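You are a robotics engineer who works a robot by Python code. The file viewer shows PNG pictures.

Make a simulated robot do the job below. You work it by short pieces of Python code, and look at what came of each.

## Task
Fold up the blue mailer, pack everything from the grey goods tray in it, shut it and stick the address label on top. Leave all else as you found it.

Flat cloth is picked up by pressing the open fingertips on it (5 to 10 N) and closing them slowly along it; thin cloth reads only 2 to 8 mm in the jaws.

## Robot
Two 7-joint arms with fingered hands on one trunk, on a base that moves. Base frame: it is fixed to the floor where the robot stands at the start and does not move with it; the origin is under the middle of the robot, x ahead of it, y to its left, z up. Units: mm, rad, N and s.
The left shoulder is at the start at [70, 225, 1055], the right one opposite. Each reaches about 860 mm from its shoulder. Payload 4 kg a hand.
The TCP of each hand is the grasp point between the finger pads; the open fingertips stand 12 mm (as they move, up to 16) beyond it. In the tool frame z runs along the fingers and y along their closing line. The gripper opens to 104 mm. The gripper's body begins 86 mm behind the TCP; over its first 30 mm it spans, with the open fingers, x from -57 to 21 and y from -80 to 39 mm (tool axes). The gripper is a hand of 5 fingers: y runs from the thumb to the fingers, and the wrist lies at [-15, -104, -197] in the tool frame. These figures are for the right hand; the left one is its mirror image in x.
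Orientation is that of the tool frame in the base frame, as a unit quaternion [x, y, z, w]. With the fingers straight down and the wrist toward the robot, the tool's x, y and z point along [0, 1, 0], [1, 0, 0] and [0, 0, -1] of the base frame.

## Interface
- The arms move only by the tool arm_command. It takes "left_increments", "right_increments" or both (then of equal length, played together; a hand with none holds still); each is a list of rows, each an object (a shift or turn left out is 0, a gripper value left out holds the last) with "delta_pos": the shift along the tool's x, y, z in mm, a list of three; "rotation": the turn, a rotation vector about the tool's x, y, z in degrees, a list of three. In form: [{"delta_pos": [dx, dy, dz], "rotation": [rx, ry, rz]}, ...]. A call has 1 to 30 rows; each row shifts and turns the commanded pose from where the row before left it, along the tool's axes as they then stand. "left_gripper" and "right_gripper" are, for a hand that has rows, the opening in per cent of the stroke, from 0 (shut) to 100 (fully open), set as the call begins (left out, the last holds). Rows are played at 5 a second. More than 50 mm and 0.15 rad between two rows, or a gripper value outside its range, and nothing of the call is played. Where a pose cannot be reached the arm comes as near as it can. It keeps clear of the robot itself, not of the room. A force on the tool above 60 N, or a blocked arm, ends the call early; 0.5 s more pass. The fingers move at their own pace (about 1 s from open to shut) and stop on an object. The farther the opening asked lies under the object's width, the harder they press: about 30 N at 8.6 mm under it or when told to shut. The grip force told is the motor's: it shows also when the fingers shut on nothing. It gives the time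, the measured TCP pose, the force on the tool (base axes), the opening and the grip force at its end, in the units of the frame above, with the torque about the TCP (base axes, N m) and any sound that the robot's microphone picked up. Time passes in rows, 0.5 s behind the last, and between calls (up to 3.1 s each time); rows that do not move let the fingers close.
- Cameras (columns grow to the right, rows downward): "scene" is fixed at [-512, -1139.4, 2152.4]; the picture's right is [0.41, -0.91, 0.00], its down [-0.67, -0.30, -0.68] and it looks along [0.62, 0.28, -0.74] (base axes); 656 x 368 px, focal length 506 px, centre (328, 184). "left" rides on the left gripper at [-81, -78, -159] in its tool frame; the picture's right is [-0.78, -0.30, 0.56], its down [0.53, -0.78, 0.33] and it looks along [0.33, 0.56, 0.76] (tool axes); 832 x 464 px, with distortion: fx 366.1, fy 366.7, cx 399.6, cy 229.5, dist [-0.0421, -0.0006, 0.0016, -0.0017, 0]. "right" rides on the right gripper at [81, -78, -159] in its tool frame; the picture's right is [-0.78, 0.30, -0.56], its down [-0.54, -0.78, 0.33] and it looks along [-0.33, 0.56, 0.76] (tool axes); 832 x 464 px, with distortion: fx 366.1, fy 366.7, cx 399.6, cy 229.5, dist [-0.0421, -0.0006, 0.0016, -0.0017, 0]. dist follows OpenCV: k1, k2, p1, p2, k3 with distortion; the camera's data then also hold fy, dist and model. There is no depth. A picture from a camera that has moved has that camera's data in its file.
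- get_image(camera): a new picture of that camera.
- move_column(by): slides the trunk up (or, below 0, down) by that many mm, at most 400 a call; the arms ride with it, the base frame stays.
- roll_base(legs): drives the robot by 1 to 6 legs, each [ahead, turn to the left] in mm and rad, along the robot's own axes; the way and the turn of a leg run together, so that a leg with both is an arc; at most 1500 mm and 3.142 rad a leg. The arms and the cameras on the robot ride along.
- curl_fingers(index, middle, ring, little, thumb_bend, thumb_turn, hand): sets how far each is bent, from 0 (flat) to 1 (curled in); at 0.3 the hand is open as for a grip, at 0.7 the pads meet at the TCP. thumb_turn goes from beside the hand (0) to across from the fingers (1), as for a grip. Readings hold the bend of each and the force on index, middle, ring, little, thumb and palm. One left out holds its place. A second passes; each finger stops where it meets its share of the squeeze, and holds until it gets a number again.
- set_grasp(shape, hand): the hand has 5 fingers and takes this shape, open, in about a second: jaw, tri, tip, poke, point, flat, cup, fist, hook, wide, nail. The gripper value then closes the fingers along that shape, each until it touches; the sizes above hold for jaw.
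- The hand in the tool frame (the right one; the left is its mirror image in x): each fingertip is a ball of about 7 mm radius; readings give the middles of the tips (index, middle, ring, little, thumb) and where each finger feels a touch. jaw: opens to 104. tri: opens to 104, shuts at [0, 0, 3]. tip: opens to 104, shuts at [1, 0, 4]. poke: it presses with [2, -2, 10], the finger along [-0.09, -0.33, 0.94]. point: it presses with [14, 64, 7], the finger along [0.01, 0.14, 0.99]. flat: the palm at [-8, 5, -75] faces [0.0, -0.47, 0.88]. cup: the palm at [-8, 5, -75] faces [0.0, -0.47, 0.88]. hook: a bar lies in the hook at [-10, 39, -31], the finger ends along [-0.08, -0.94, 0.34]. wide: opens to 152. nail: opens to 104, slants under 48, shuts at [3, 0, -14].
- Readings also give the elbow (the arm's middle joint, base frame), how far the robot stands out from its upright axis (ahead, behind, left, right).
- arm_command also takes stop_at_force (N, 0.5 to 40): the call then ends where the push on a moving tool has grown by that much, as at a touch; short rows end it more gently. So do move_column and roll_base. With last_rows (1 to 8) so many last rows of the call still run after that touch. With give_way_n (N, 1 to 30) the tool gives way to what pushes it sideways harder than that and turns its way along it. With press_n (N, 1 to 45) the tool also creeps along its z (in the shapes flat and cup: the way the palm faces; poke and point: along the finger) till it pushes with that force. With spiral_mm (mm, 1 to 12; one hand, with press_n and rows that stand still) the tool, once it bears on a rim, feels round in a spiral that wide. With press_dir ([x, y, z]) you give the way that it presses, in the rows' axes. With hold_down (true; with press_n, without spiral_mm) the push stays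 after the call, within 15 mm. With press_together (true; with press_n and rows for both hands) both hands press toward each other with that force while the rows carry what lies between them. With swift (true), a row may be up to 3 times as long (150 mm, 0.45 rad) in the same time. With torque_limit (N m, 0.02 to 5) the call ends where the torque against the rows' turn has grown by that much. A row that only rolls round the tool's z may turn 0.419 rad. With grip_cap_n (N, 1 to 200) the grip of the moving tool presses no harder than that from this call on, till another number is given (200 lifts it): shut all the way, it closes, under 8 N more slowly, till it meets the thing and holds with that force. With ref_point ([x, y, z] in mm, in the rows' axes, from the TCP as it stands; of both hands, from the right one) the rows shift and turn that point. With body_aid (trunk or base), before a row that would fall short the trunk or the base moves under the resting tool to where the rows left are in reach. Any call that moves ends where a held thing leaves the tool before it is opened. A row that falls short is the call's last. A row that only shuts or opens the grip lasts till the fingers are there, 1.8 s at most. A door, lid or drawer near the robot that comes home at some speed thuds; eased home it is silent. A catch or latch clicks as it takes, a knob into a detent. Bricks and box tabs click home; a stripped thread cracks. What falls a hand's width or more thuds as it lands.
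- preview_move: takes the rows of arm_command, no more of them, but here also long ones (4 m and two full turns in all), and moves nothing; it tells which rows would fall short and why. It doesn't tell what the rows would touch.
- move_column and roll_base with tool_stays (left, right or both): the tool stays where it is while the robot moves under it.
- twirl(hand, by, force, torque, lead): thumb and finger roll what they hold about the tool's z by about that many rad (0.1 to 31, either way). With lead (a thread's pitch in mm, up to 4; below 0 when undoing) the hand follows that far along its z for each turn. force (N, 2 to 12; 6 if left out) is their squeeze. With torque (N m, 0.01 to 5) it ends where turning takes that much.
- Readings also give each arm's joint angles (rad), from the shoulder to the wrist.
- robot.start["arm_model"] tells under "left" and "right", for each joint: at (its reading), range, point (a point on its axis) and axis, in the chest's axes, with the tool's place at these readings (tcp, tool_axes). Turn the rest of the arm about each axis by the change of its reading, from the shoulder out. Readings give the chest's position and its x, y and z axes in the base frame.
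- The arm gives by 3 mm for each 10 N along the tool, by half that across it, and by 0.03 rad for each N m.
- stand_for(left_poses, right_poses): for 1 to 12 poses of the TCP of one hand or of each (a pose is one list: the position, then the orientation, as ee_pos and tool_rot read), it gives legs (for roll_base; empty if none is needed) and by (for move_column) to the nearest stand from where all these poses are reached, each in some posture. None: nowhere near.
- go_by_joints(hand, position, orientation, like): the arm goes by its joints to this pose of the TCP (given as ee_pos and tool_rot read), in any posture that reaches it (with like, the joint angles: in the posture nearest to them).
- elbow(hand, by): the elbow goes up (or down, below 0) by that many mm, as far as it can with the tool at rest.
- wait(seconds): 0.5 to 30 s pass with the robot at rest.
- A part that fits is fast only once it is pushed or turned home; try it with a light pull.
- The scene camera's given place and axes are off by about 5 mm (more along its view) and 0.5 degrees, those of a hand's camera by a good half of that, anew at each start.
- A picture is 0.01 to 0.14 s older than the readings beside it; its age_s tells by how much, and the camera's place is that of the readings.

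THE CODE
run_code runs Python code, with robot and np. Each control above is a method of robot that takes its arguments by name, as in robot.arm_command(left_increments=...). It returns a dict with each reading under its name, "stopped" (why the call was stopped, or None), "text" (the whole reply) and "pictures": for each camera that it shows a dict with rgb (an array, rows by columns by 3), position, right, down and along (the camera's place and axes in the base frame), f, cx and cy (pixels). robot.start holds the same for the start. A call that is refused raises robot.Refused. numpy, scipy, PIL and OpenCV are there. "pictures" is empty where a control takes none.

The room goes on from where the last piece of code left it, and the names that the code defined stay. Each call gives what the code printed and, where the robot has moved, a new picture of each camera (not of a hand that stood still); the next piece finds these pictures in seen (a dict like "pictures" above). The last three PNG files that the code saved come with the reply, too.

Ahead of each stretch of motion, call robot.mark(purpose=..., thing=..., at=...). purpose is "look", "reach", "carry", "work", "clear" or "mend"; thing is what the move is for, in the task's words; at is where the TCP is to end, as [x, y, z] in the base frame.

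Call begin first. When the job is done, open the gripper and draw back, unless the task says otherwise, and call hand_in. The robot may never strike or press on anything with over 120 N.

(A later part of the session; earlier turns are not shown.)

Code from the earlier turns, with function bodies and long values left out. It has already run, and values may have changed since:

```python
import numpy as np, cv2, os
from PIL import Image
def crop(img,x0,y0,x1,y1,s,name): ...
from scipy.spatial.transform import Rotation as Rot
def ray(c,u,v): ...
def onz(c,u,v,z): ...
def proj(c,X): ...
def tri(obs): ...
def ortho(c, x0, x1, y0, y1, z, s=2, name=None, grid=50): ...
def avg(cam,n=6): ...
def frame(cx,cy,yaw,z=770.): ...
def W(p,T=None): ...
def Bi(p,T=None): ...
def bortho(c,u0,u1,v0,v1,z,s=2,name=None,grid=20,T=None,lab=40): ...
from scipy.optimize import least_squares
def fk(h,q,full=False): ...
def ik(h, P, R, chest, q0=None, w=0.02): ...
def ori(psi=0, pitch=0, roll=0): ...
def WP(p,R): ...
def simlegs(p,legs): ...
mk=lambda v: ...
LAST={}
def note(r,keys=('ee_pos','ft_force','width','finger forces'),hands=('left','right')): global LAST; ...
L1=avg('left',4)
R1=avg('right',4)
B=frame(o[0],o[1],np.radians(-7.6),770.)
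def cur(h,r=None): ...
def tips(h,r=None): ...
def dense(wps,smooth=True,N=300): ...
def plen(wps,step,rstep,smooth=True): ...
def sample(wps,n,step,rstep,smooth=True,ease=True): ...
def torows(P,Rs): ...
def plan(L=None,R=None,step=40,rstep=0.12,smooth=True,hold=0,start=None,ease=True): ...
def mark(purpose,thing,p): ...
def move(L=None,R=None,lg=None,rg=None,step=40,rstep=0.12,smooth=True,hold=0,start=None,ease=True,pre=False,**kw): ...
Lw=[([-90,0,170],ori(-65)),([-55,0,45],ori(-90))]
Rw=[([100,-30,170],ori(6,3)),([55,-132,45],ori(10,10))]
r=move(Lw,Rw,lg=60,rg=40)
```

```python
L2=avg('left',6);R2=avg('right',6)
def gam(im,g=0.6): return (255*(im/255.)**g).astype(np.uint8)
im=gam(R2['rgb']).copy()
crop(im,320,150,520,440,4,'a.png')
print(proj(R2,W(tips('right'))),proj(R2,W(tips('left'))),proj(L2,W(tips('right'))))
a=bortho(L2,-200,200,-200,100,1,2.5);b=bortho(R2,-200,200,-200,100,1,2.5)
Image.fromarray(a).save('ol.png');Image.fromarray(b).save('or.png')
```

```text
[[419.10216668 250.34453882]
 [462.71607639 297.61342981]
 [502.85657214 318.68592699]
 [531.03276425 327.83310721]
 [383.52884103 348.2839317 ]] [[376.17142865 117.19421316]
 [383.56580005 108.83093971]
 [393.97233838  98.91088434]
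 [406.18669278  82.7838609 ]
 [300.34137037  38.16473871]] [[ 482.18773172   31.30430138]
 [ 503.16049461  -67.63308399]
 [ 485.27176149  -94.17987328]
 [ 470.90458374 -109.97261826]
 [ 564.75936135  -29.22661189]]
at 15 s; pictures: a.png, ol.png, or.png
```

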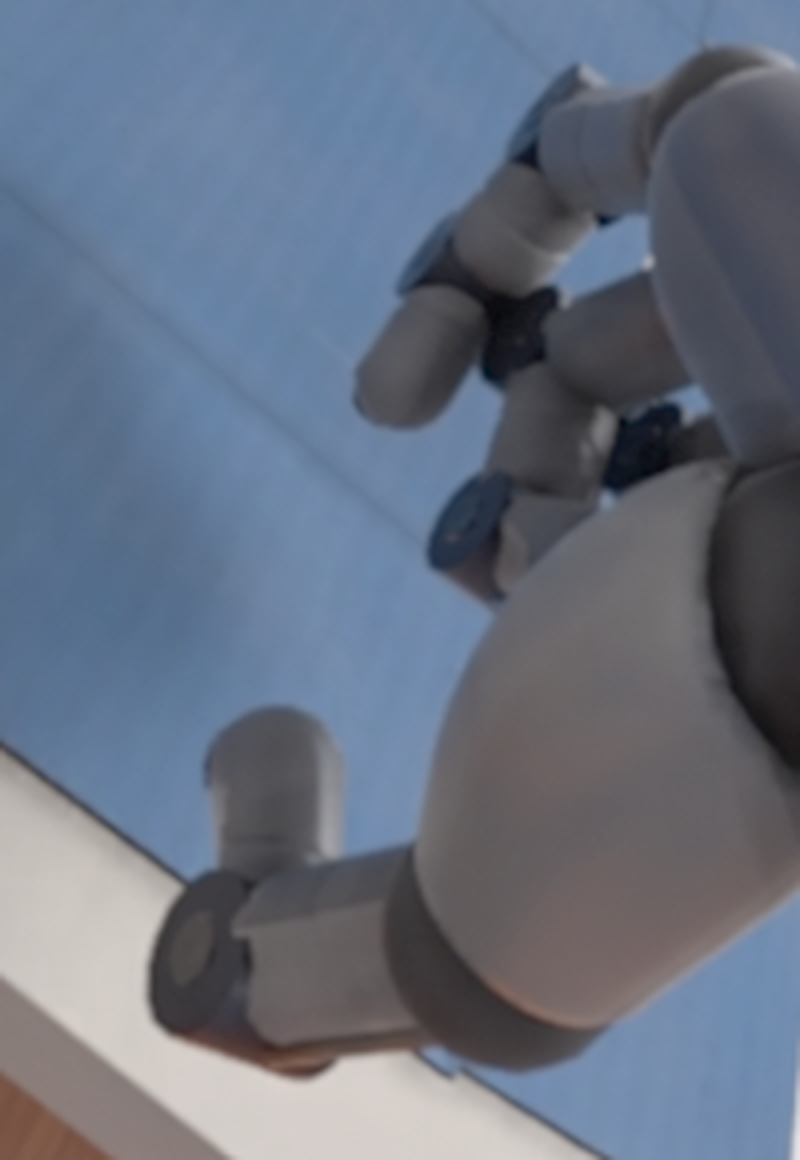

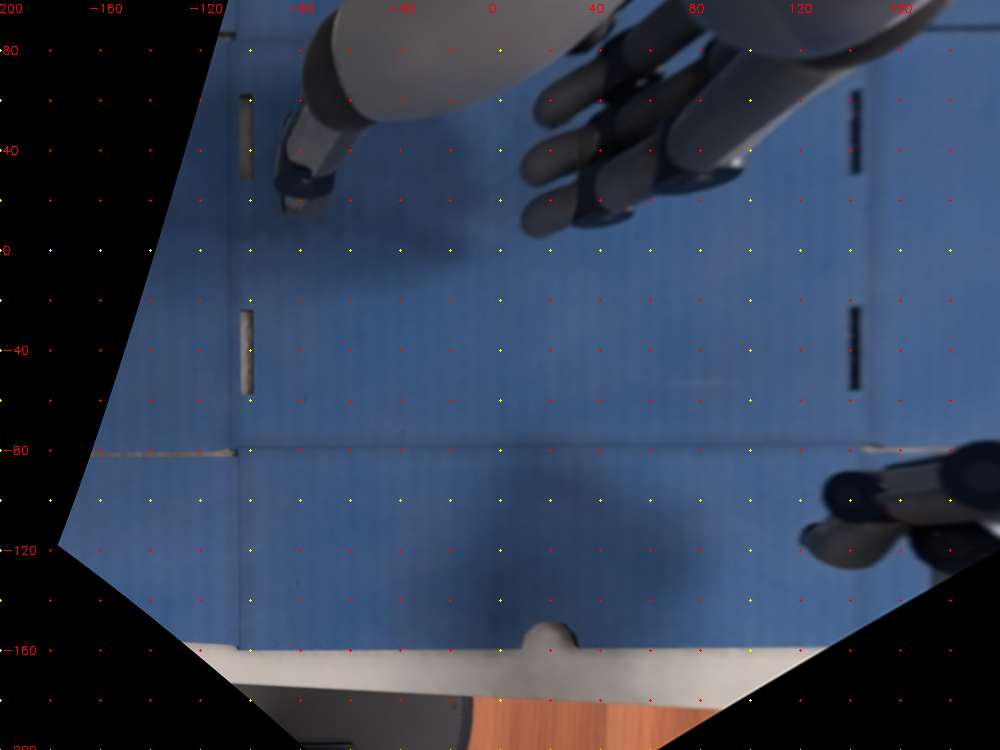

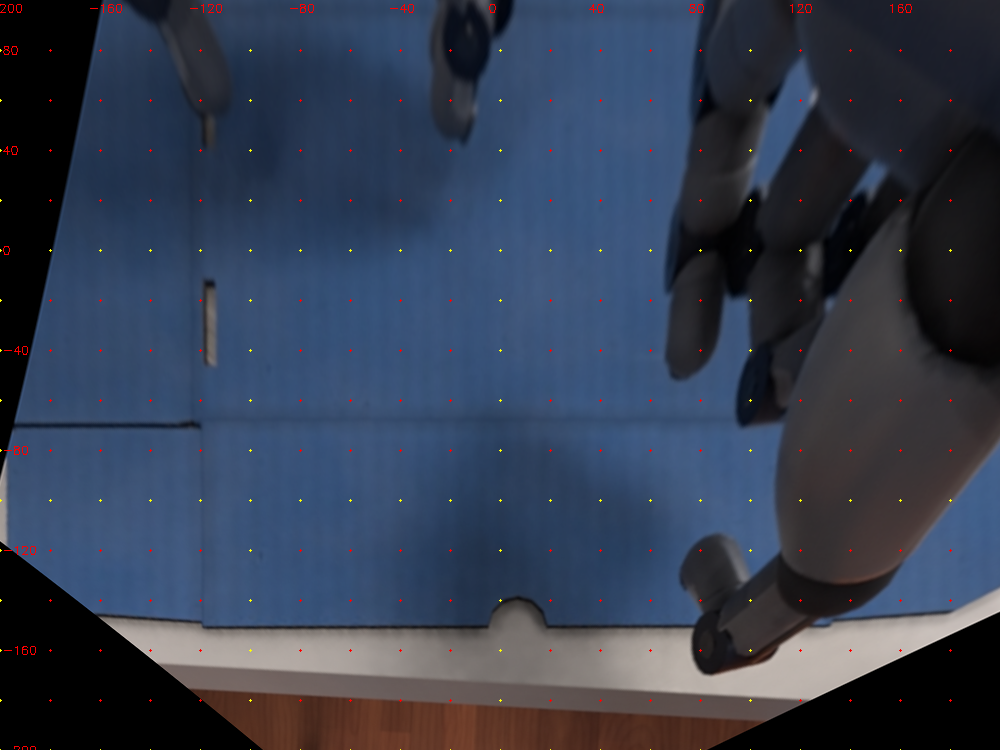

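```python
Bold=frame(810.5,281.5,np.radians(-7.7))
def o2px(c,x,y,s,u0,v1,T,z=1): return proj(c,W([u0+(x+.5)/s,v1-(y+.5)/s,z],T))[0]
# features: name -> (sign u, nominal u, nominal v)
F={'sb':(116,41),'sf':(116,-41),'notch':(0,-156),'fw':(120,-156),'ib':(280,71),'if':(280,-71),'dust':(178,275),'lid':(111,306),'ear':(190,137)}
OBS=[]
def add(c,cam,s,u0,v1,T,L):
    for n,sg,x,y in L: OBS.append((c,cam,n,sg,o2px(c,x,y,s,u0,v1,T)))
add(L2,'left',2.5,-200,100,B,[('sf',-1,247.5,352),('sb',-1,246.5,136),('sf',1,855,348),('sb',1,856,132),('notch',0,550,649),('fw',-1,239,650)])
add(R2,'right',2.5,-200,100,B,[('sf',-1,210,324),('notch',0,517.5,627),('fw',-1,203,628),('fw',1,831,624)])
add(L1,'left',2,-310,410,Bold,[('sb',-1,405.5,760),('sf',-1,407,925),('sb',1,871,757),('ib',-1,68,701),('if',-1,70,989),('dust',-1,274,286),('dust',1,995,284),('lid',-1,410,224),('lid',1,857,223),('ear',-1,251,567),('ear',1,1023,563)])
add(R1,'right',2,-180,410,Bold,[('sb',1,603,760),('sf',1,604,925),('ib',1,941,696),('if',1,942,984),('dust',-1,2,286),('dust',1,729,284),('lid',-1,139,221),('lid',1,591,220),('ear',1,756,565)])
def corr(c,e):
    c=dict(c);M=np.stack([c['right'],c['down'],c['along']],1)
    c['position']=np.array(c['position'])+M@e[:3];M=M@Rot.from_rotvec(e[3:6]).as_matrix()
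    c['right'],c['down'],c['along']=M.T;return c
names=list(F);cams=[L1,R1,L2,R2]
TIPS=[(R2,'right',W(tips('right')[4]),(320+276/4-.5,150+770/4-.5)),(R2,'right',W(tips('right')[0]),(320+405/4-.5,150+382/4-.5))]
def res(x,zfix=None):
    T=frame(x[0],x[1],x[2],x[3]);E={'left':x[4:10],'right':x[10:16]};Fp=x[16:16+2*len(names)].reshape(-1,2);pe=x[16+2*len(names):].reshape(4,6)
    out=[]
    for c,cam,n,sg,px in OBS:
        f=Fp[names.index(n)];i=[k is c for k in cams].index(True)
        out+=list((proj(corr(c,E[cam]+pe[i]),W([sg*f[0],f[1],0],T))[0]-px)/0.5)
    for c,cam,X,px in TIPS: out+=list((proj(corr(c,E[cam]),X)[0]-px)/1.5)
    for e in E.values(): out+=list(e[:3]/2.5)+list(e[3:]/0.005)
    for e in pe: out+=list(e[:3]/0.6)+list(e[3:]/0.0015)
    out+=[(Fp[0,1]+Fp[1,1])/0.2,(Fp[4,1]+Fp[5,1])/0.2,Fp[2,0]]
    if zfix: out+=[(x[3]-zfix)/0.5]
    return np.array(out)
x0=np.r_[B[0,3],B[1,3],np.radians(-7.6),775,np.zeros(12),np.array(list(F.values()),float).ravel(),np.zeros(24)]
s=least_squares(res,x0,x_scale='jac');x=s.x
print(x[:4],np.degrees(x[2]),'cost',s.cost,len(s.fun));print(x[4:10].round(4),x[10:16].round(4));print(dict(zip(names,x[16:34].reshape(-1,2).round(1).tolist())))
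print(np.sqrt(np.diag(np.linalg.inv(s.jac.T@s.jac)))[:4])
```

```text
[ 7.92081474e+02  2.71855836e+02 -1.28259335e-01  7.81170948e+02] -7.348718563590093 cost 9.71659906221994 103
[ 3.5578e+00  2.1569e+00 -1.6714e+00  5.0000e-04  6.0000e-03 -1.8000e-03] [-1.8548  1.8528  0.6747 -0.0051  0.0019 -0.0027]
{'sb': [113.8, 40.4], 'sf': [113.7, -40.4], 'notch': [0.0, -153.1], 'fw': [117.3, -152.9], 'ib': [278.6, 70.3], 'if': [278.5, -70.3], 'dust': [176.4, 271.6], 'lid': [109.5, 302.3], 'ear': [189.0, 134.8]}
[0.87808694 0.71457755 0.00278339 1.32685984]
at 15 s; pictures: none, as the robot has not moved
```

```python
CE={'left':x[4:10].copy(),'right':x[10:16].copy()}
B=frame(x[0],x[1],x[2],779.)
def pic(cam,n=3):
    c=avg(cam,n);return corr(c,CE[cam]) if cam in CE else c
def toolpt(c,h,u,v,xt,r=None):
    r=r or LAST;o,d=ray(c,u,v);R=Rot.from_quat(r[h+'_tool_rot']).as_matrix();o=R.T@(o-r[h+'_ee_pos']);d=R.T@d
    return o+d*(xt-o[0])/d[0]
c=corr(R2,CE['right'])
for nm,u,v in (('thumb IP face',320+195/4,150+947/4),('index DIP face',320+428/4,150+255/4),('index PIP face',320+545/4,150+115/4),('middle DIP face',320+465/4,150+522/4),('nail th',320+208/4,150+770/4),('nail ix',320+357/4,150+400/4)):
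    print(nm,[toolpt(c,'right',u,v,xt).round(1) for xt in ((8,10,12) if 'mid' not in nm else (-2,0,2))])
print(cur('left')[0],cur('right')[0])
mark('work','blue mailer',[-55,0,13])
move(L=[([-55,0,19],ori(-90))],step=15)
r=note(robot.arm_command(left_increments=[dict(delta_pos=[0,0,0])]*3,press_n=12,hold_down=True))
print(tips('left').round(1))
```

```text
thumb IP face [array([  8. , -50.5, -22.3]), array([ 10. , -51.3, -26.1]), array([ 12. , -52.1, -29.9])]
index DIP face [array([  8. ,  39.7, -21.8]), array([ 10. ,  36.4, -25.6]), array([ 12. ,  33.1, -29.4])]
index PIP face [array([  8. ,  54.9, -40. ]), array([ 10. ,  51.2, -43.3]), array([ 12. ,  47.5, -46.6])]
middle DIP face [array([ -2. ,   1.4, -32.5]), array([  0. ,  -0.5, -35.5]), array([  2. ,  -2.4, -38.6])]
nail th [array([  8. , -31. , -11.7]), array([ 10. , -32.3, -15.8]), array([ 12. , -33.7, -19.8])]
nail ix [array([  8. ,  18. , -16.2]), array([ 10. ,  15.4, -20.1]), array([ 12. ,  12.7, -24.1])]
[-61.02092705   6.06326627  35.5       ] [  47.84850783 -128.21441672   35.8       ]
t 16.0 stopped: None
   left box [-55.7  -1.5  19.5] F [-0.   0.2 -0.7] w 61.4 ff [0.0, 0.0, 0.0, 0.0, 0.0, 0.1]
   right box [  47.8 -127.8   36.2] F [-0.5 -1.   0.6] w 41.5 ff [0.1, 0.0, 0.0, 0.0, 0.0, 0.0]
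   > left joints allow a turn about the tool's z of: [2.793, -2.618]
t 17.1 stopped: None
   left box [-53.8  -0.1  15.3] F [ 0.2 -0.2 13.7] w 60.8 ff [4.5, 2.5, 0.1, 0.1, 6.5, 0.1]
   right box [  47.4 -127.2   35.9] F [-1.1 -0.6  1. ] w 41.5 ff [0.0, 0.0, 0.0, 0.1, 0.1, 0.0]
   > left joints allow a turn about the tool's z of: [2.793, -2.618]
[[-14.8  -5.9  11.7]
 [-16.6  11.8  12. ]
 [-15.1  26.7  15.7]
 [-17.2  41.2  27.2]
 [-93.3   0.8  12.7]]
at 17 s; pictures: scene, left
```

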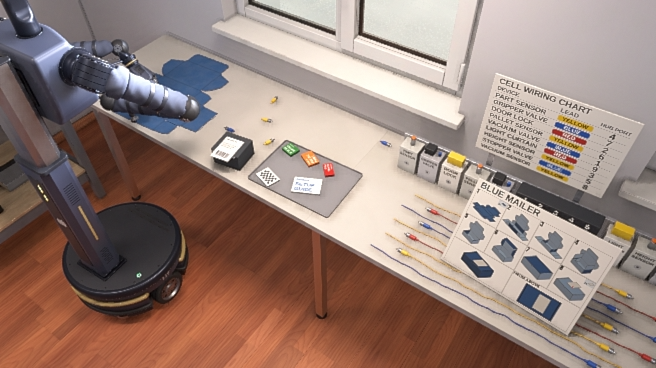

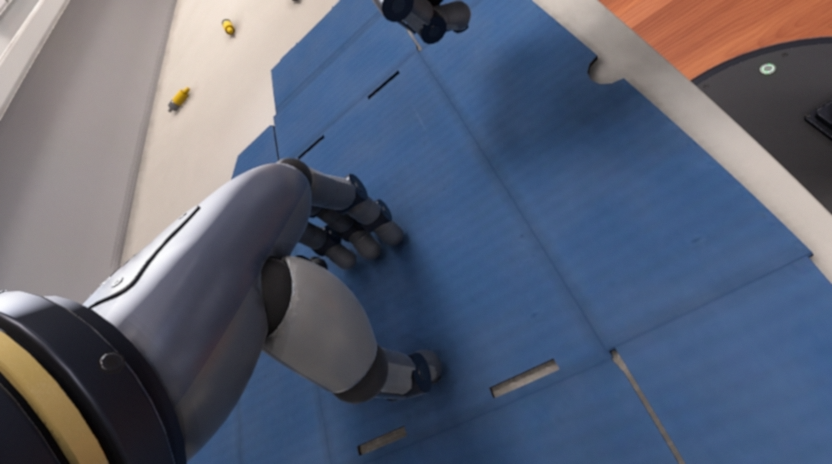

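```python
B=frame(x[0],x[1],x[2],780.)
TH=np.array([2.3,-28.7,-14.1])
def at(p,R,off): return (np.array(p,float)-R@np.array(off,float),R)
Rn=ori(6,7)
mark('reach','front wall of the mailer',at([52,-163,10],Rn,TH)[0])
r=move(R=[at([52,-163,15],Rn,TH)],step=15)
dn=[float(v) for v in Rn.T@np.array([0,0,-1.])]
r=note(robot.arm_command(right_increments=[dict(delta_pos=[0,0,0])]*3,press_n=3,press_dir=dn))
print(tips('right').round(1))
c=pic('right');crop(gam(c['rgb']),240,260,480,440,5,'a.png')
bortho(c,-40,140,-200,-100,3,6,'b.png',grid=10,lab=20);
```

```text
t 18.2 stopped: None
   left box [-53.7   0.4  14.7] F [-1.5 -0.6 13.1] w 61.4 ff [2.4, 2.1, 0.1, 0.0, 7.9, 0.0]
   right box [  50.6 -132.6    5.3] F [0.6 0.8 0. ] w 41.5 ff [0.0, 0.1, 0.0, 0.0, 0.0, 0.0]
   > right joints allow a turn about the tool's z of: [1.222, -1.745]
t 19.1 stopped: None
   left box [-53.5   0.5  14.6] F [-0.6  0.5 12. ] w 61.1 ff [3.0, 1.9, 0.0, 0.0, 7.0, 0.0]
   right box [  50.5 -132.2    2.7] F [-0.7 -0.2 -1. ] w 41.5 ff [0.0, 0.1, 0.0, 0.1, 0.0, 0.0]
   > right joints allow a turn about the tool's z of: [1.222, -1.745]
[[  47.1 -107.7   19.9]
 [  60.4 -140.8   48.6]
 [  77.  -143.4   56.8]
 [  87.3 -143.3   63.2]
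 [  51.3 -162.5   13.2]]
at 19 s; pictures: scene, right, a.png, b.png
```

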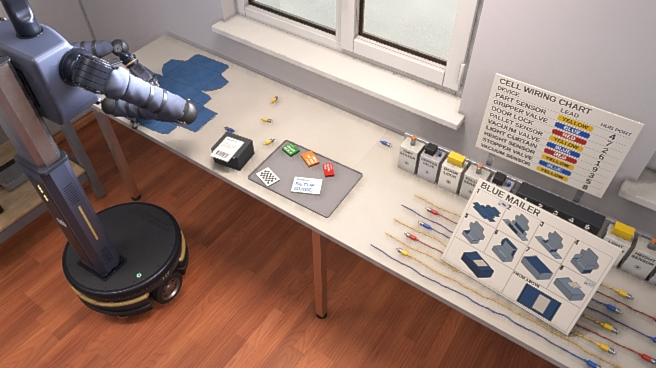

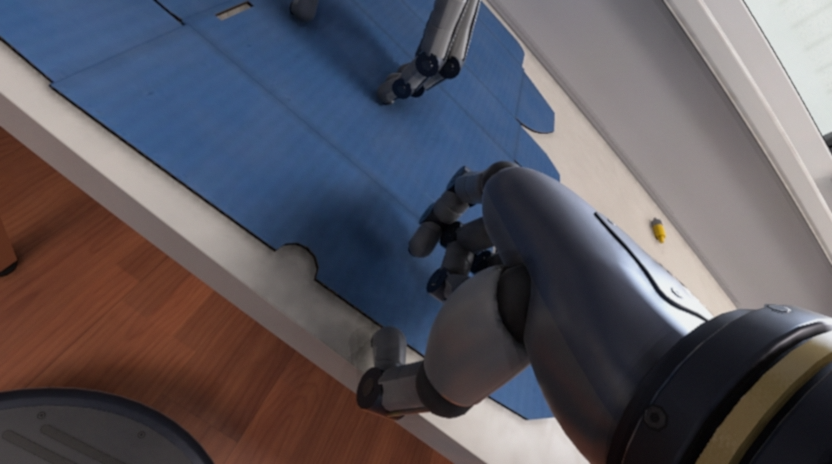

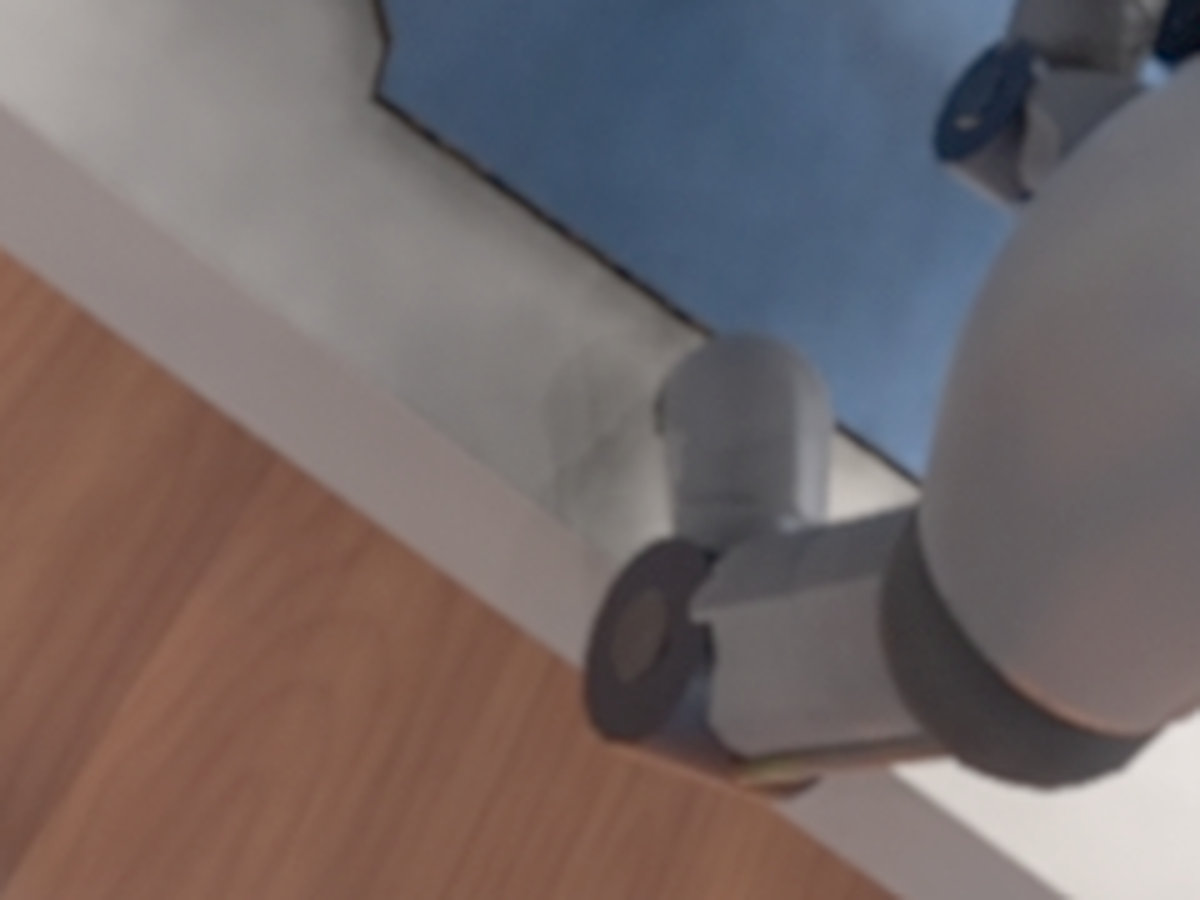

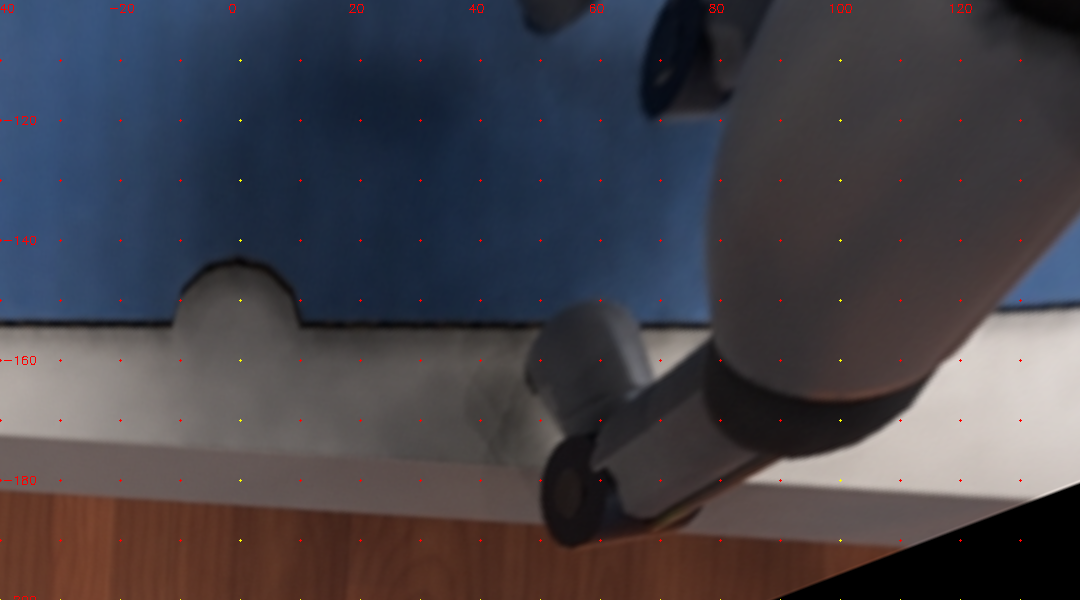

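```python
Z=dict(delta_pos=[0,0,0])
r=note(robot.arm_command(right_increments=[Z]*7,press_n=3.5,press_dir=dn))
print(tips('right').round(1),r['right_fingertips'])
```

```text
t 20.8 stopped: None
   left box [-53.6   0.4  14.6] F [-1.2  1.2 11.1] w 61.1 ff [2.5, 1.8, 0.1, 0.0, 7.2, 0.0]
   right box [  50.2 -132.7   -3. ] F [-0.3  0.2  4.2] w 41.9 ff [0.1, 0.1, 0.0, 0.0, 3.9, 0.0]
   > right joints allow a turn about the tool's z of: [1.222, -1.745]
[[  46.8 -108.2   14.2]
 [  60.1 -141.2   42.9]
 [  76.8 -143.7   51.2]
 [  87.1 -143.6   57.5]
 [  52.7 -162.6    8.5]] [[0.8, 26.6, -14.1], [-9.0, -3.9, -46.7], [-25.3, -7.2, -55.4], [-35.6, -7.4, -61.8], [0.7, -28.4, -15.0]]
at 21 s; pictures: scene, right
```

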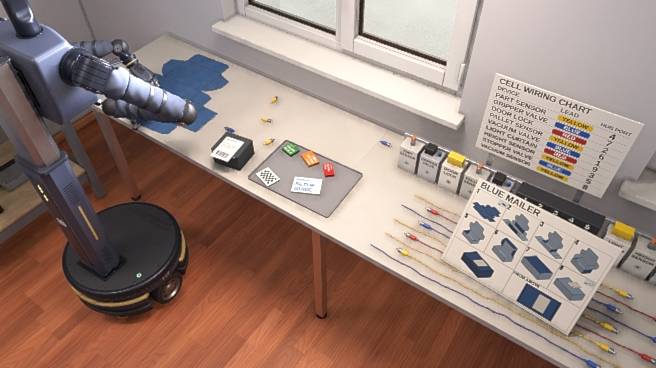

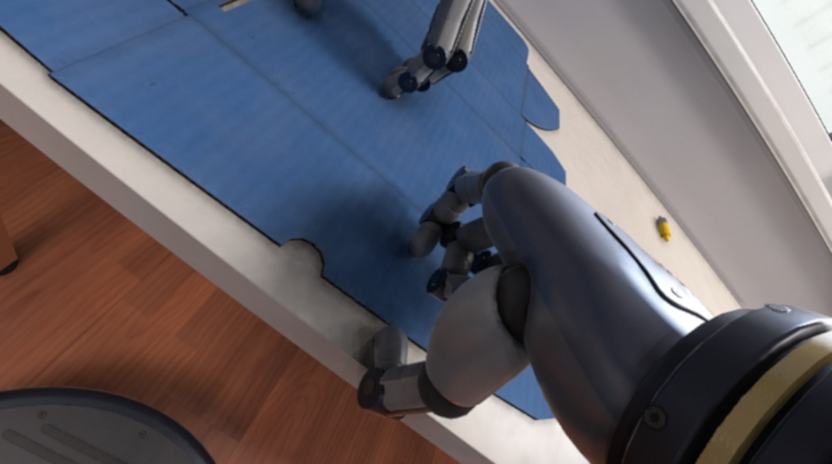

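```python
def shift(h,d,n=1):
    R=cur(h)[1];return [dict(delta_pos=[float(v) for v in R.T@np.array(d,float)/n]) for i in range(n)]
mark('work','front wall of the mailer',cur('right')[0]+[0,9,0])
r=note(robot.arm_command(right_increments=shift('right',[0,9,0],6),press_n=3,press_dir=dn,stop_at_force=6))
print(tips('right').round(1),r['right_fingertips'])
print([l for l in r['text'].split('\n') if l.startswith('right')])
c=pic('right');crop(gam(c['rgb']),240,240,480,420,5,'a.png')
bortho(c,-140,140,-200,-60,3,4,'b.png',grid=10,lab=20);
```

```text
t 22.2 stopped: None
   left box [-53.6   0.3  14.6] F [-0.6  1.3 10. ] w 61.1 ff [2.4, 1.6, 0.0, 0.0, 6.5, 0.0]
   right box [  50.9 -125.5   -2.9] F [ 0.3 -4.9  4.6] w 41.8 ff [0.0, 0.0, 0.0, 0.0, 6.5, 0.1]
   > right joints allow a turn about the tool's z of: [1.222, -1.745]
[[  47.5 -100.9   14.1]
 [  60.7 -133.7   43.1]
 [  77.3 -136.3   51.4]
 [  87.7 -136.1   57.8]
 [  52.8 -156.4    7.3]] [[0.8, 26.6, -14.1], [-9.0, -3.9, -46.7], [-25.3, -7.2, -55.4], [-35.6, -7.4, -61.8], [1.4, -29.6, -13.7]]
['right_ee_pos: [661.1, 237.4, 777.1]', 'right_tool_rot: [0.714, 0.698, 0.039, 0.042]', 'right_ft_force: [-4.9, 0.3, 4.6]', 'right_wrist_torque: [0.01, 0.11, 0.01]', 'right_width: 41.8', 'right_finger_force: 0.0', 'right_shape: nail', 'right_bend: [0.64, 0.93, 0.95, 0.96, 0.4, 1.0]', 'right_finger forces: [0.0, 0.0, 0.0, 0.0, 6.5, 0.1]', 'right_fingertips: [[0.8, 26.6, -14.1], [-9.0, -3.9, -46.7], [-25.3, -7.2, -55.4], [-35.6, -7.4, -61.8], [1.4, -29.6, -13.7]]', 'right_touch: [-, -, -, -, [-1.8, -28.1, -5.4]]', 'right_joint angles: [0.723, 0.466, -1.887, 2.149, -0.192, -1.644, 1.754]', 'right_elbow: [572.8, -82.5, 1004.3]', "right joints allow a turn about the tool's z of: [1.222, -1.745]"]
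at 22 s; pictures: scene, right, a.png, b.png
```

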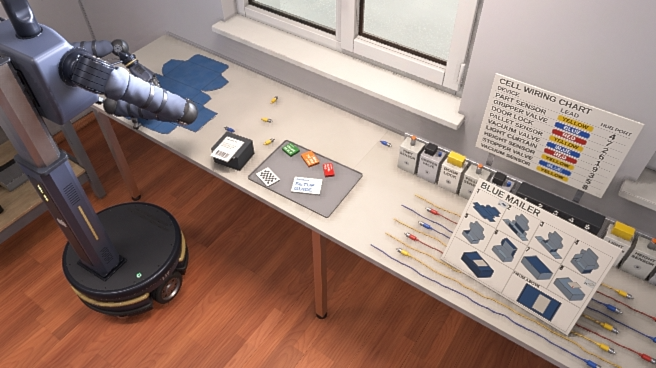

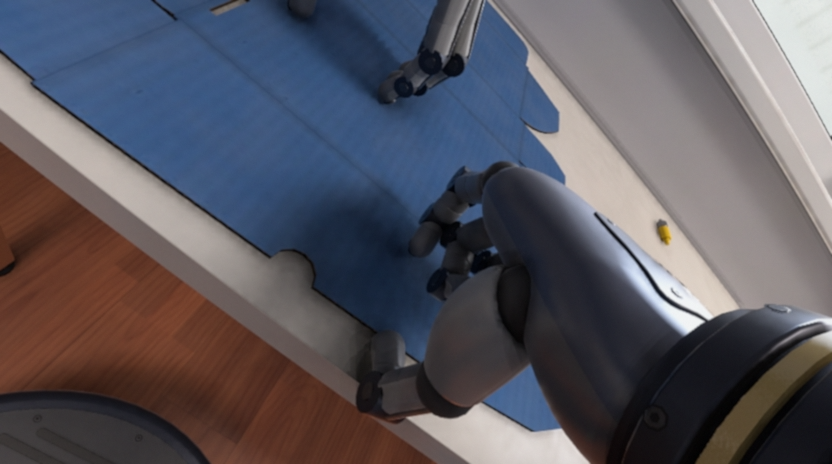

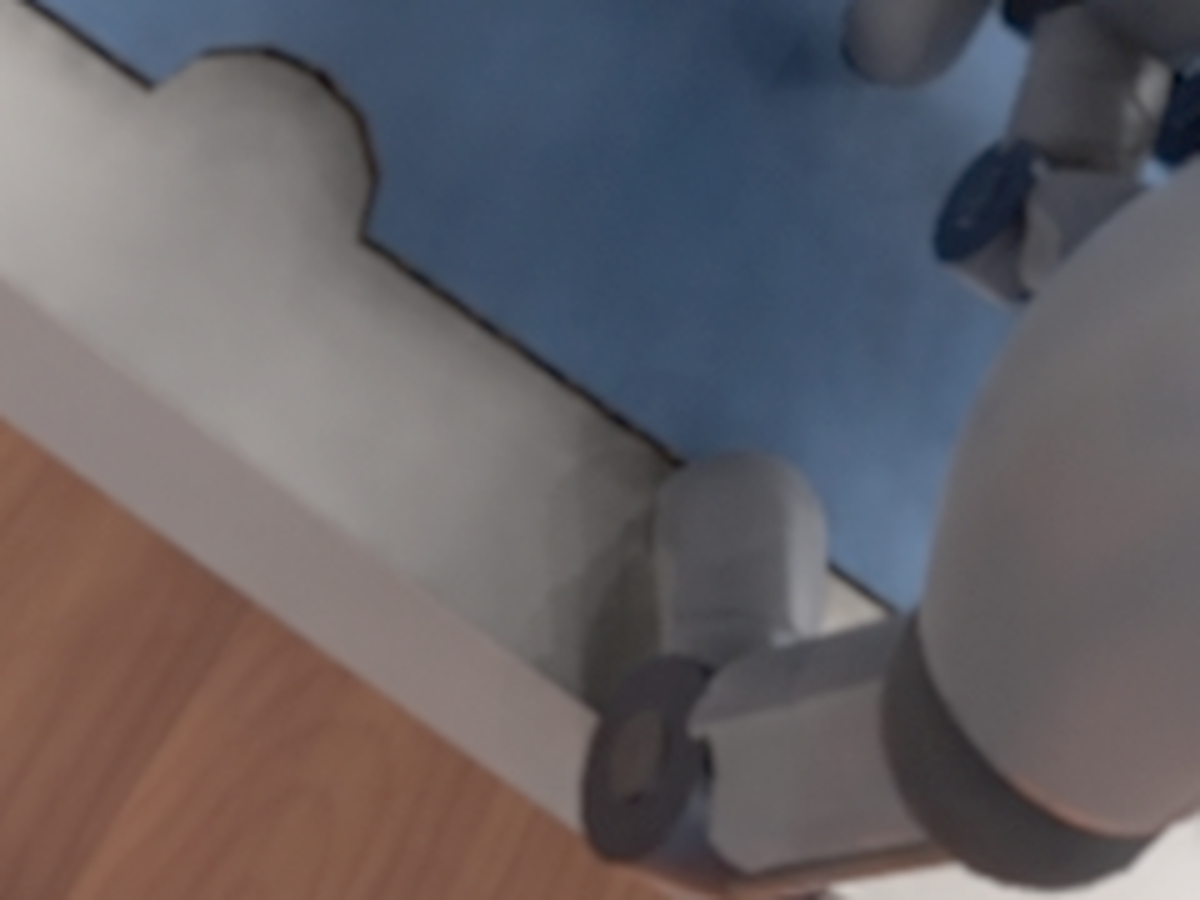

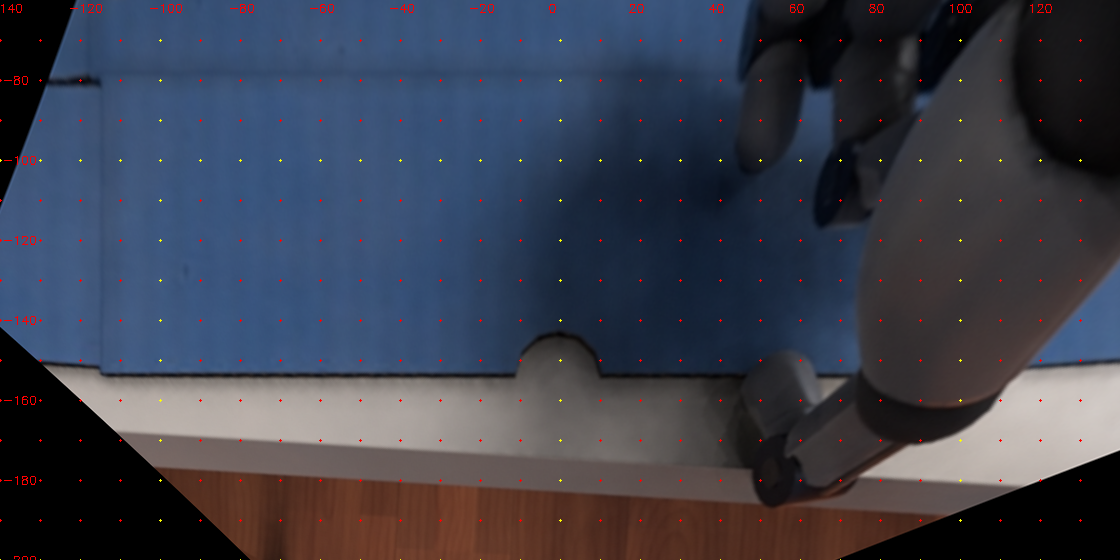

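```python
r=note(robot.arm_command(right_increments=shift('right',[0,0.3,6],2)+shift('right',[0,1.2,8],2)+[Z,Z]))
print(tips('right').round(1),r['right_fingertips'],r.get('right_touch'))
c=pic('right');crop(gam(c['rgb']),240,240,480,420,5,'a.png')
bortho(c,-140,140,-200,-60,3,4,'b.png',grid=10,lab=20);
```

```text
t 23.6 stopped: None
   left box [-54.   -0.2  14.4] F [ 0.4  0.7 11.7] w 61.0 ff [1.9, 2.0, 0.0, 0.0, 7.6, 0.0]
   right box [  50.6 -121.8    9.2] F [ 0.9 -0.1 -1.4] w 41.4 ff [0.0, 0.1, 0.0, 0.1, 0.1, 0.0]
   > right joints allow a turn about the tool's z of: [0.524, -1.745]
[[  47.2  -97.3   26.4]
 [  60.3 -130.3   55.1]
 [  76.9 -132.9   63.5]
 [  87.2 -132.9   69.8]
 [  52.6 -152.4   20.5]] [[0.8, 26.6, -14.1], [-9.0, -3.9, -46.7], [-25.3, -7.2, -55.4], [-35.6, -7.4, -61.8], [1.0, -29.1, -14.9]] None
at 24 s; pictures: scene, right, a.png, b.png
```

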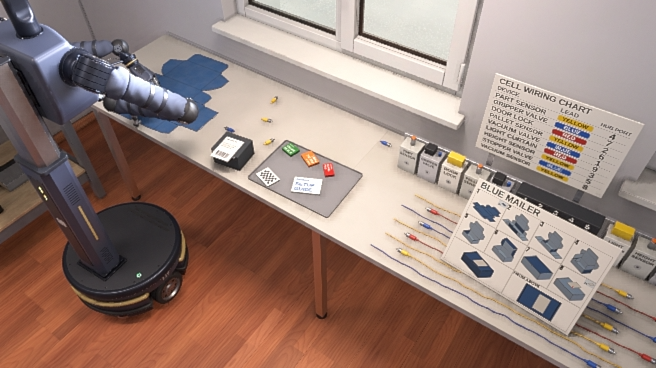

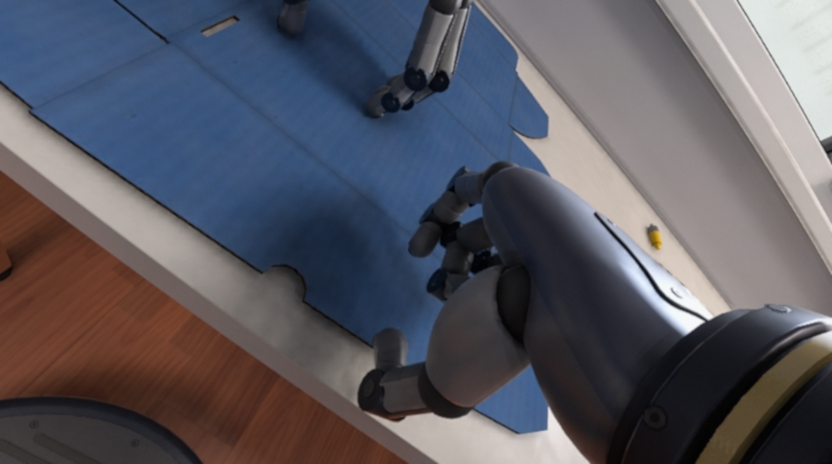

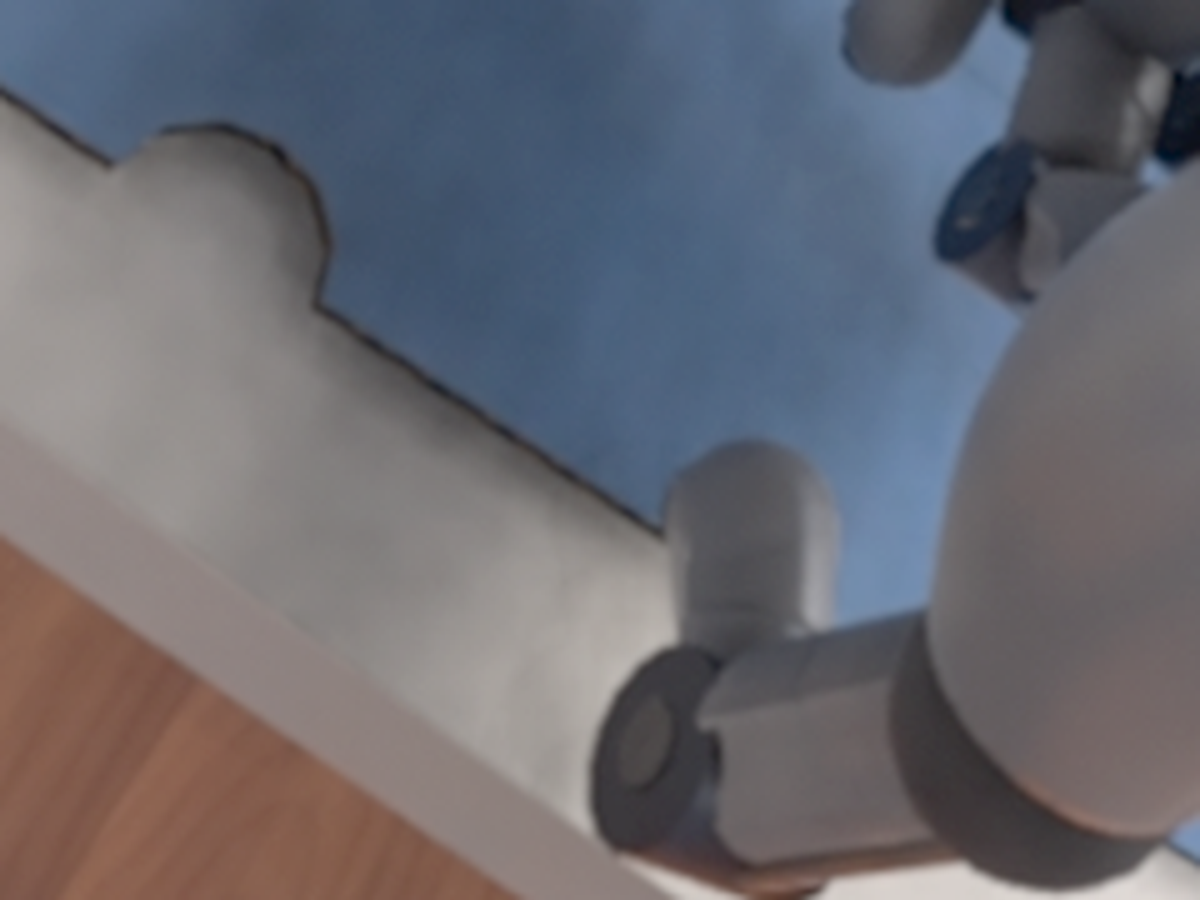

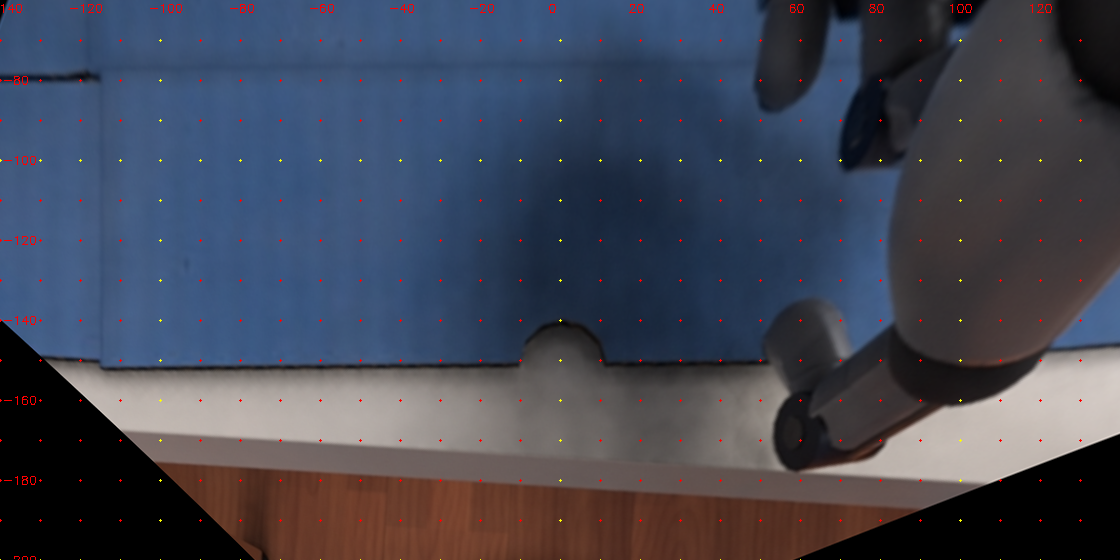

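```python
mark('mend','front wall of the mailer',[24,-102,12])
r=note(robot.arm_command(left_increments=[Z]*4,press_n=22,hold_down=True))
TH=np.array([-0.7,-59.1,1.6])
Rn=ori(0,6)
r=move(R=[at([38,-161,24],ori(3,6),TH),at([26,-161,11],Rn,TH)],rg=100,step=10,hold=2)
dn=[float(v) for v in Rn.T@np.array([0,0,-1.])]
print(tips('right').round(1),r['right_fingertips'])
r=note(robot.arm_command(right_increments=[Z]*8,press_n=2.5,press_dir=dn))
print(tips('right').round(1),r['right_fingertips'],r.get('right_touch'),r.get('left_touch'),r['left_fingertips'])
c=pic('right');crop(gam(c['rgb']),220,284,460,464,5,'a.png')
bortho(c,-140,140,-200,-60,3,4,'b.png',grid=10,lab=20);
```

```text
t 24.7 stopped: None
   left box [-53.4   1.1  14.1] F [-1.7 -1.  24.6] w 60.8 ff [7.1, 2.1, 0.1, 0.1, 14.9, 0.1]
   right box [  51.8 -123.1    9.8] F [0.  0.4 0.5] w 41.3 ff [0.0, 0.0, 0.0, 0.0, 0.1, 0.0]
   > left joints allow a turn about the tool's z of: [2.618, -2.618]
t 27.0 stopped: None
   left box [-53.5   1.   14.1] F [-0.9 -0.1 21.7] w 60.6 ff [6.1, 1.9, 0.1, 0.0, 13.0, 0.0]
   right box [  24.1 -102.2   19.7] F [-0.9 -0.7 -0.4] w 93.9 ff [0.0, 0.1, 0.0, 0.1, 0.0, 0.0]
   > right joints allow a turn about the tool's z of: [0.873, -1.92]
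[[  24.   -44.6   24.1]
 [  33.1 -111.2   65.7]
 [  49.4 -115.3   74. ]
 [  59.7 -116.1   80.4]
 [  25.5 -161.4   11.2]] [[-0.3, 57.8, 2.0], [-9.0, -3.9, -46.7], [-25.3, -7.2, -55.4], [-35.6, -7.4, -61.8], [-0.9, -59.7, 1.9]]
t 29.0 stopped: None
   left box [-53.5   1.   14.1] F [ 0.  -0.1 21.3] w 60.6 ff [6.4, 2.0, 0.1, 0.0, 12.4, 0.0]
   right box [  24.2 -101.6   14.7] F [ 0.4 -0.2  2.1] w 94.0 ff [0.0, 0.1, 0.0, 0.0, 2.5, 0.0]
   > right joints allow a turn about the tool's z of: [1.047, -1.92]
[[  24.1  -43.9   18.8]
 [  33.1 -110.3   60.8]
 [  49.4 -114.4   69.1]
 [  59.7 -115.2   75.5]
 [  25.  -161.     7.8]] [[-0.3, 57.8, 2.0], [-9.0, -3.9, -46.7], [-25.3, -7.2, -55.4], [-35.6, -7.4, -61.8], [-0.5, -59.8, 0.6]] [None, None, None, None, [0.0, -60.3, 8.6]] [[-9.1, 39.3, 10.9], [6.9, 35.3, 11.8], None, None, [-3.3, -45.0, 11.0]] [[-5.7, 37.0, 4.4], [11.2, 37.0, 2.2], [26.5, 38.8, -0.1], [42.9, 41.2, -11.6], [0.6, -38.6, 2.8]]
at 30 s; pictures: scene, right, a.png, b.png
```

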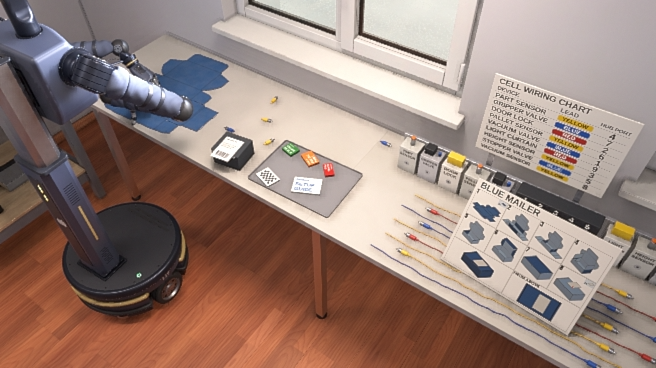

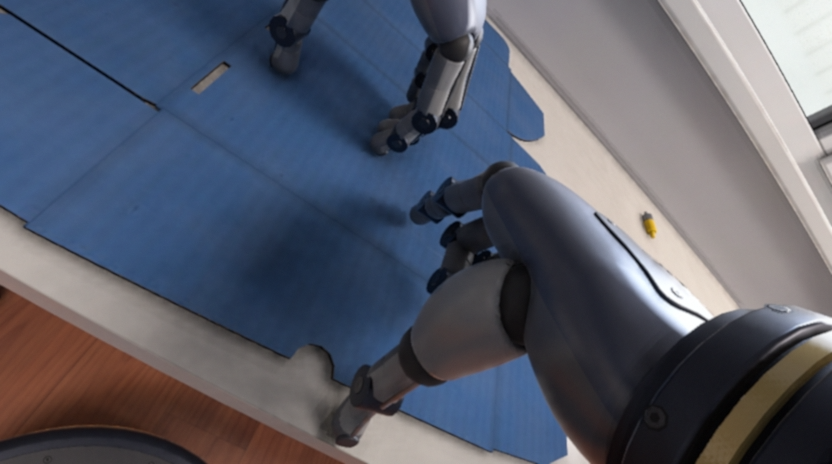

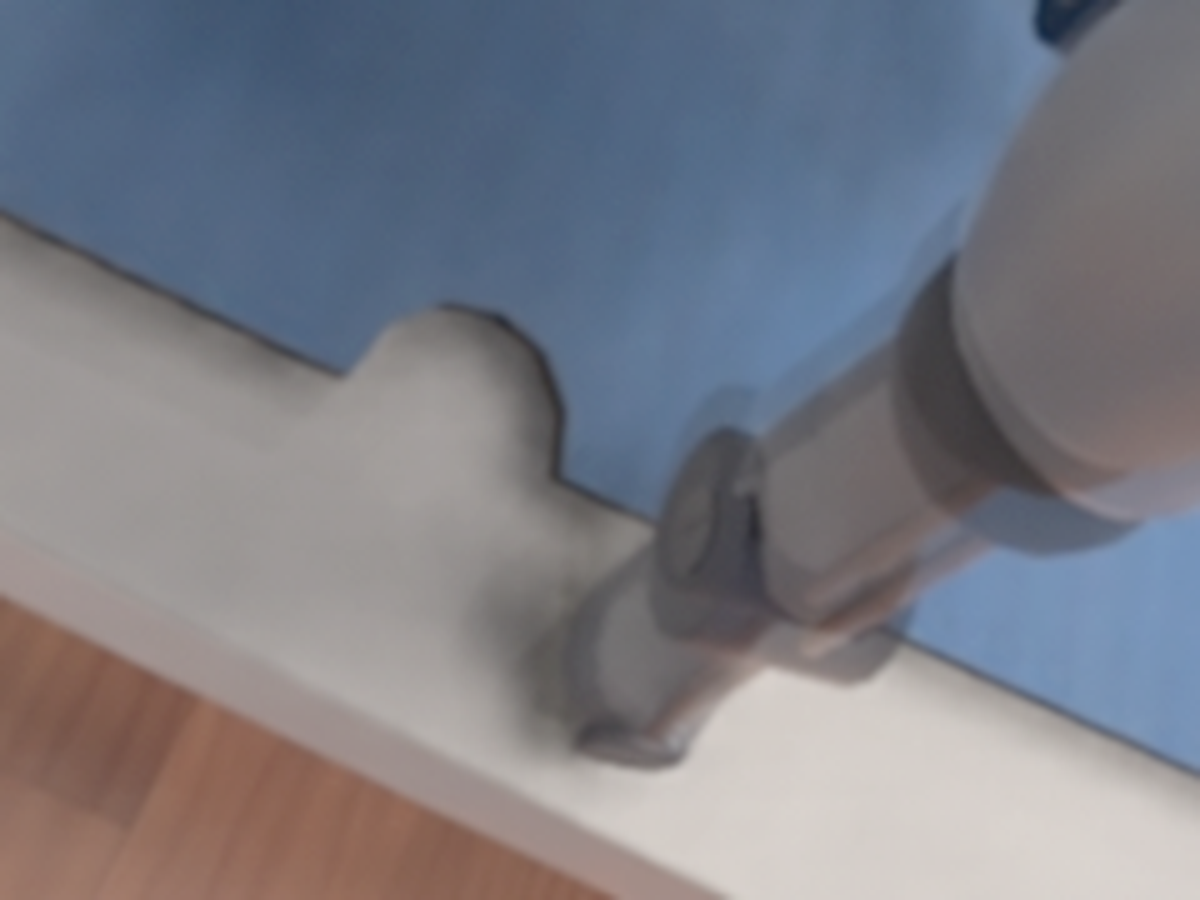

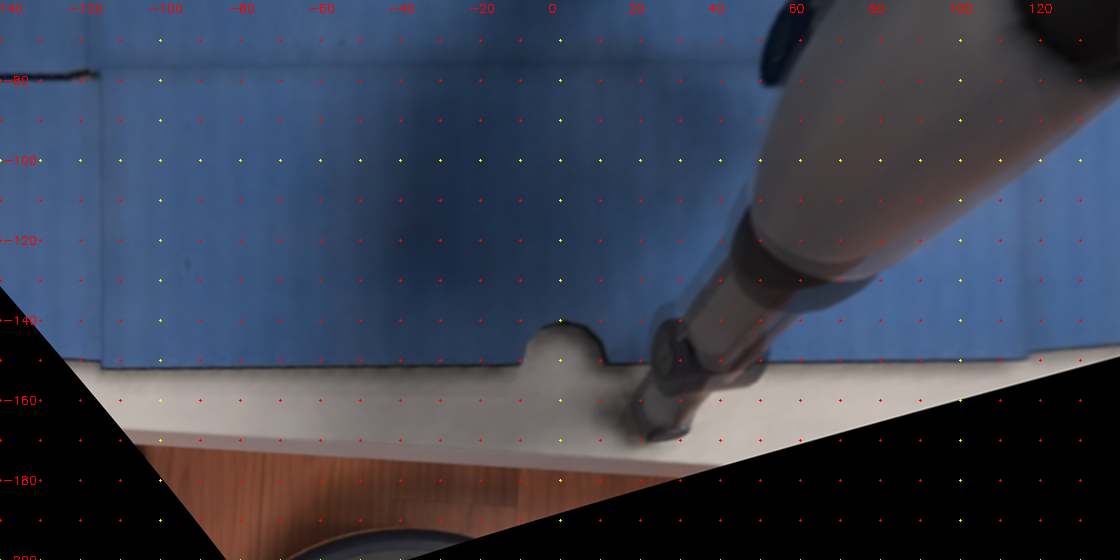

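```python
r=robot.get_image(camera='right');print(r['text']);print(r.keys())
c=corr(r['pictures']['right'],CE['right']);crop(gam(c['rgb']),220,284,460,464,5,'a.png')
```

```text
taken
dict_keys(['stopped', 'text', 'taken', 'pictures'])
at 32 s; pictures: a.png
```

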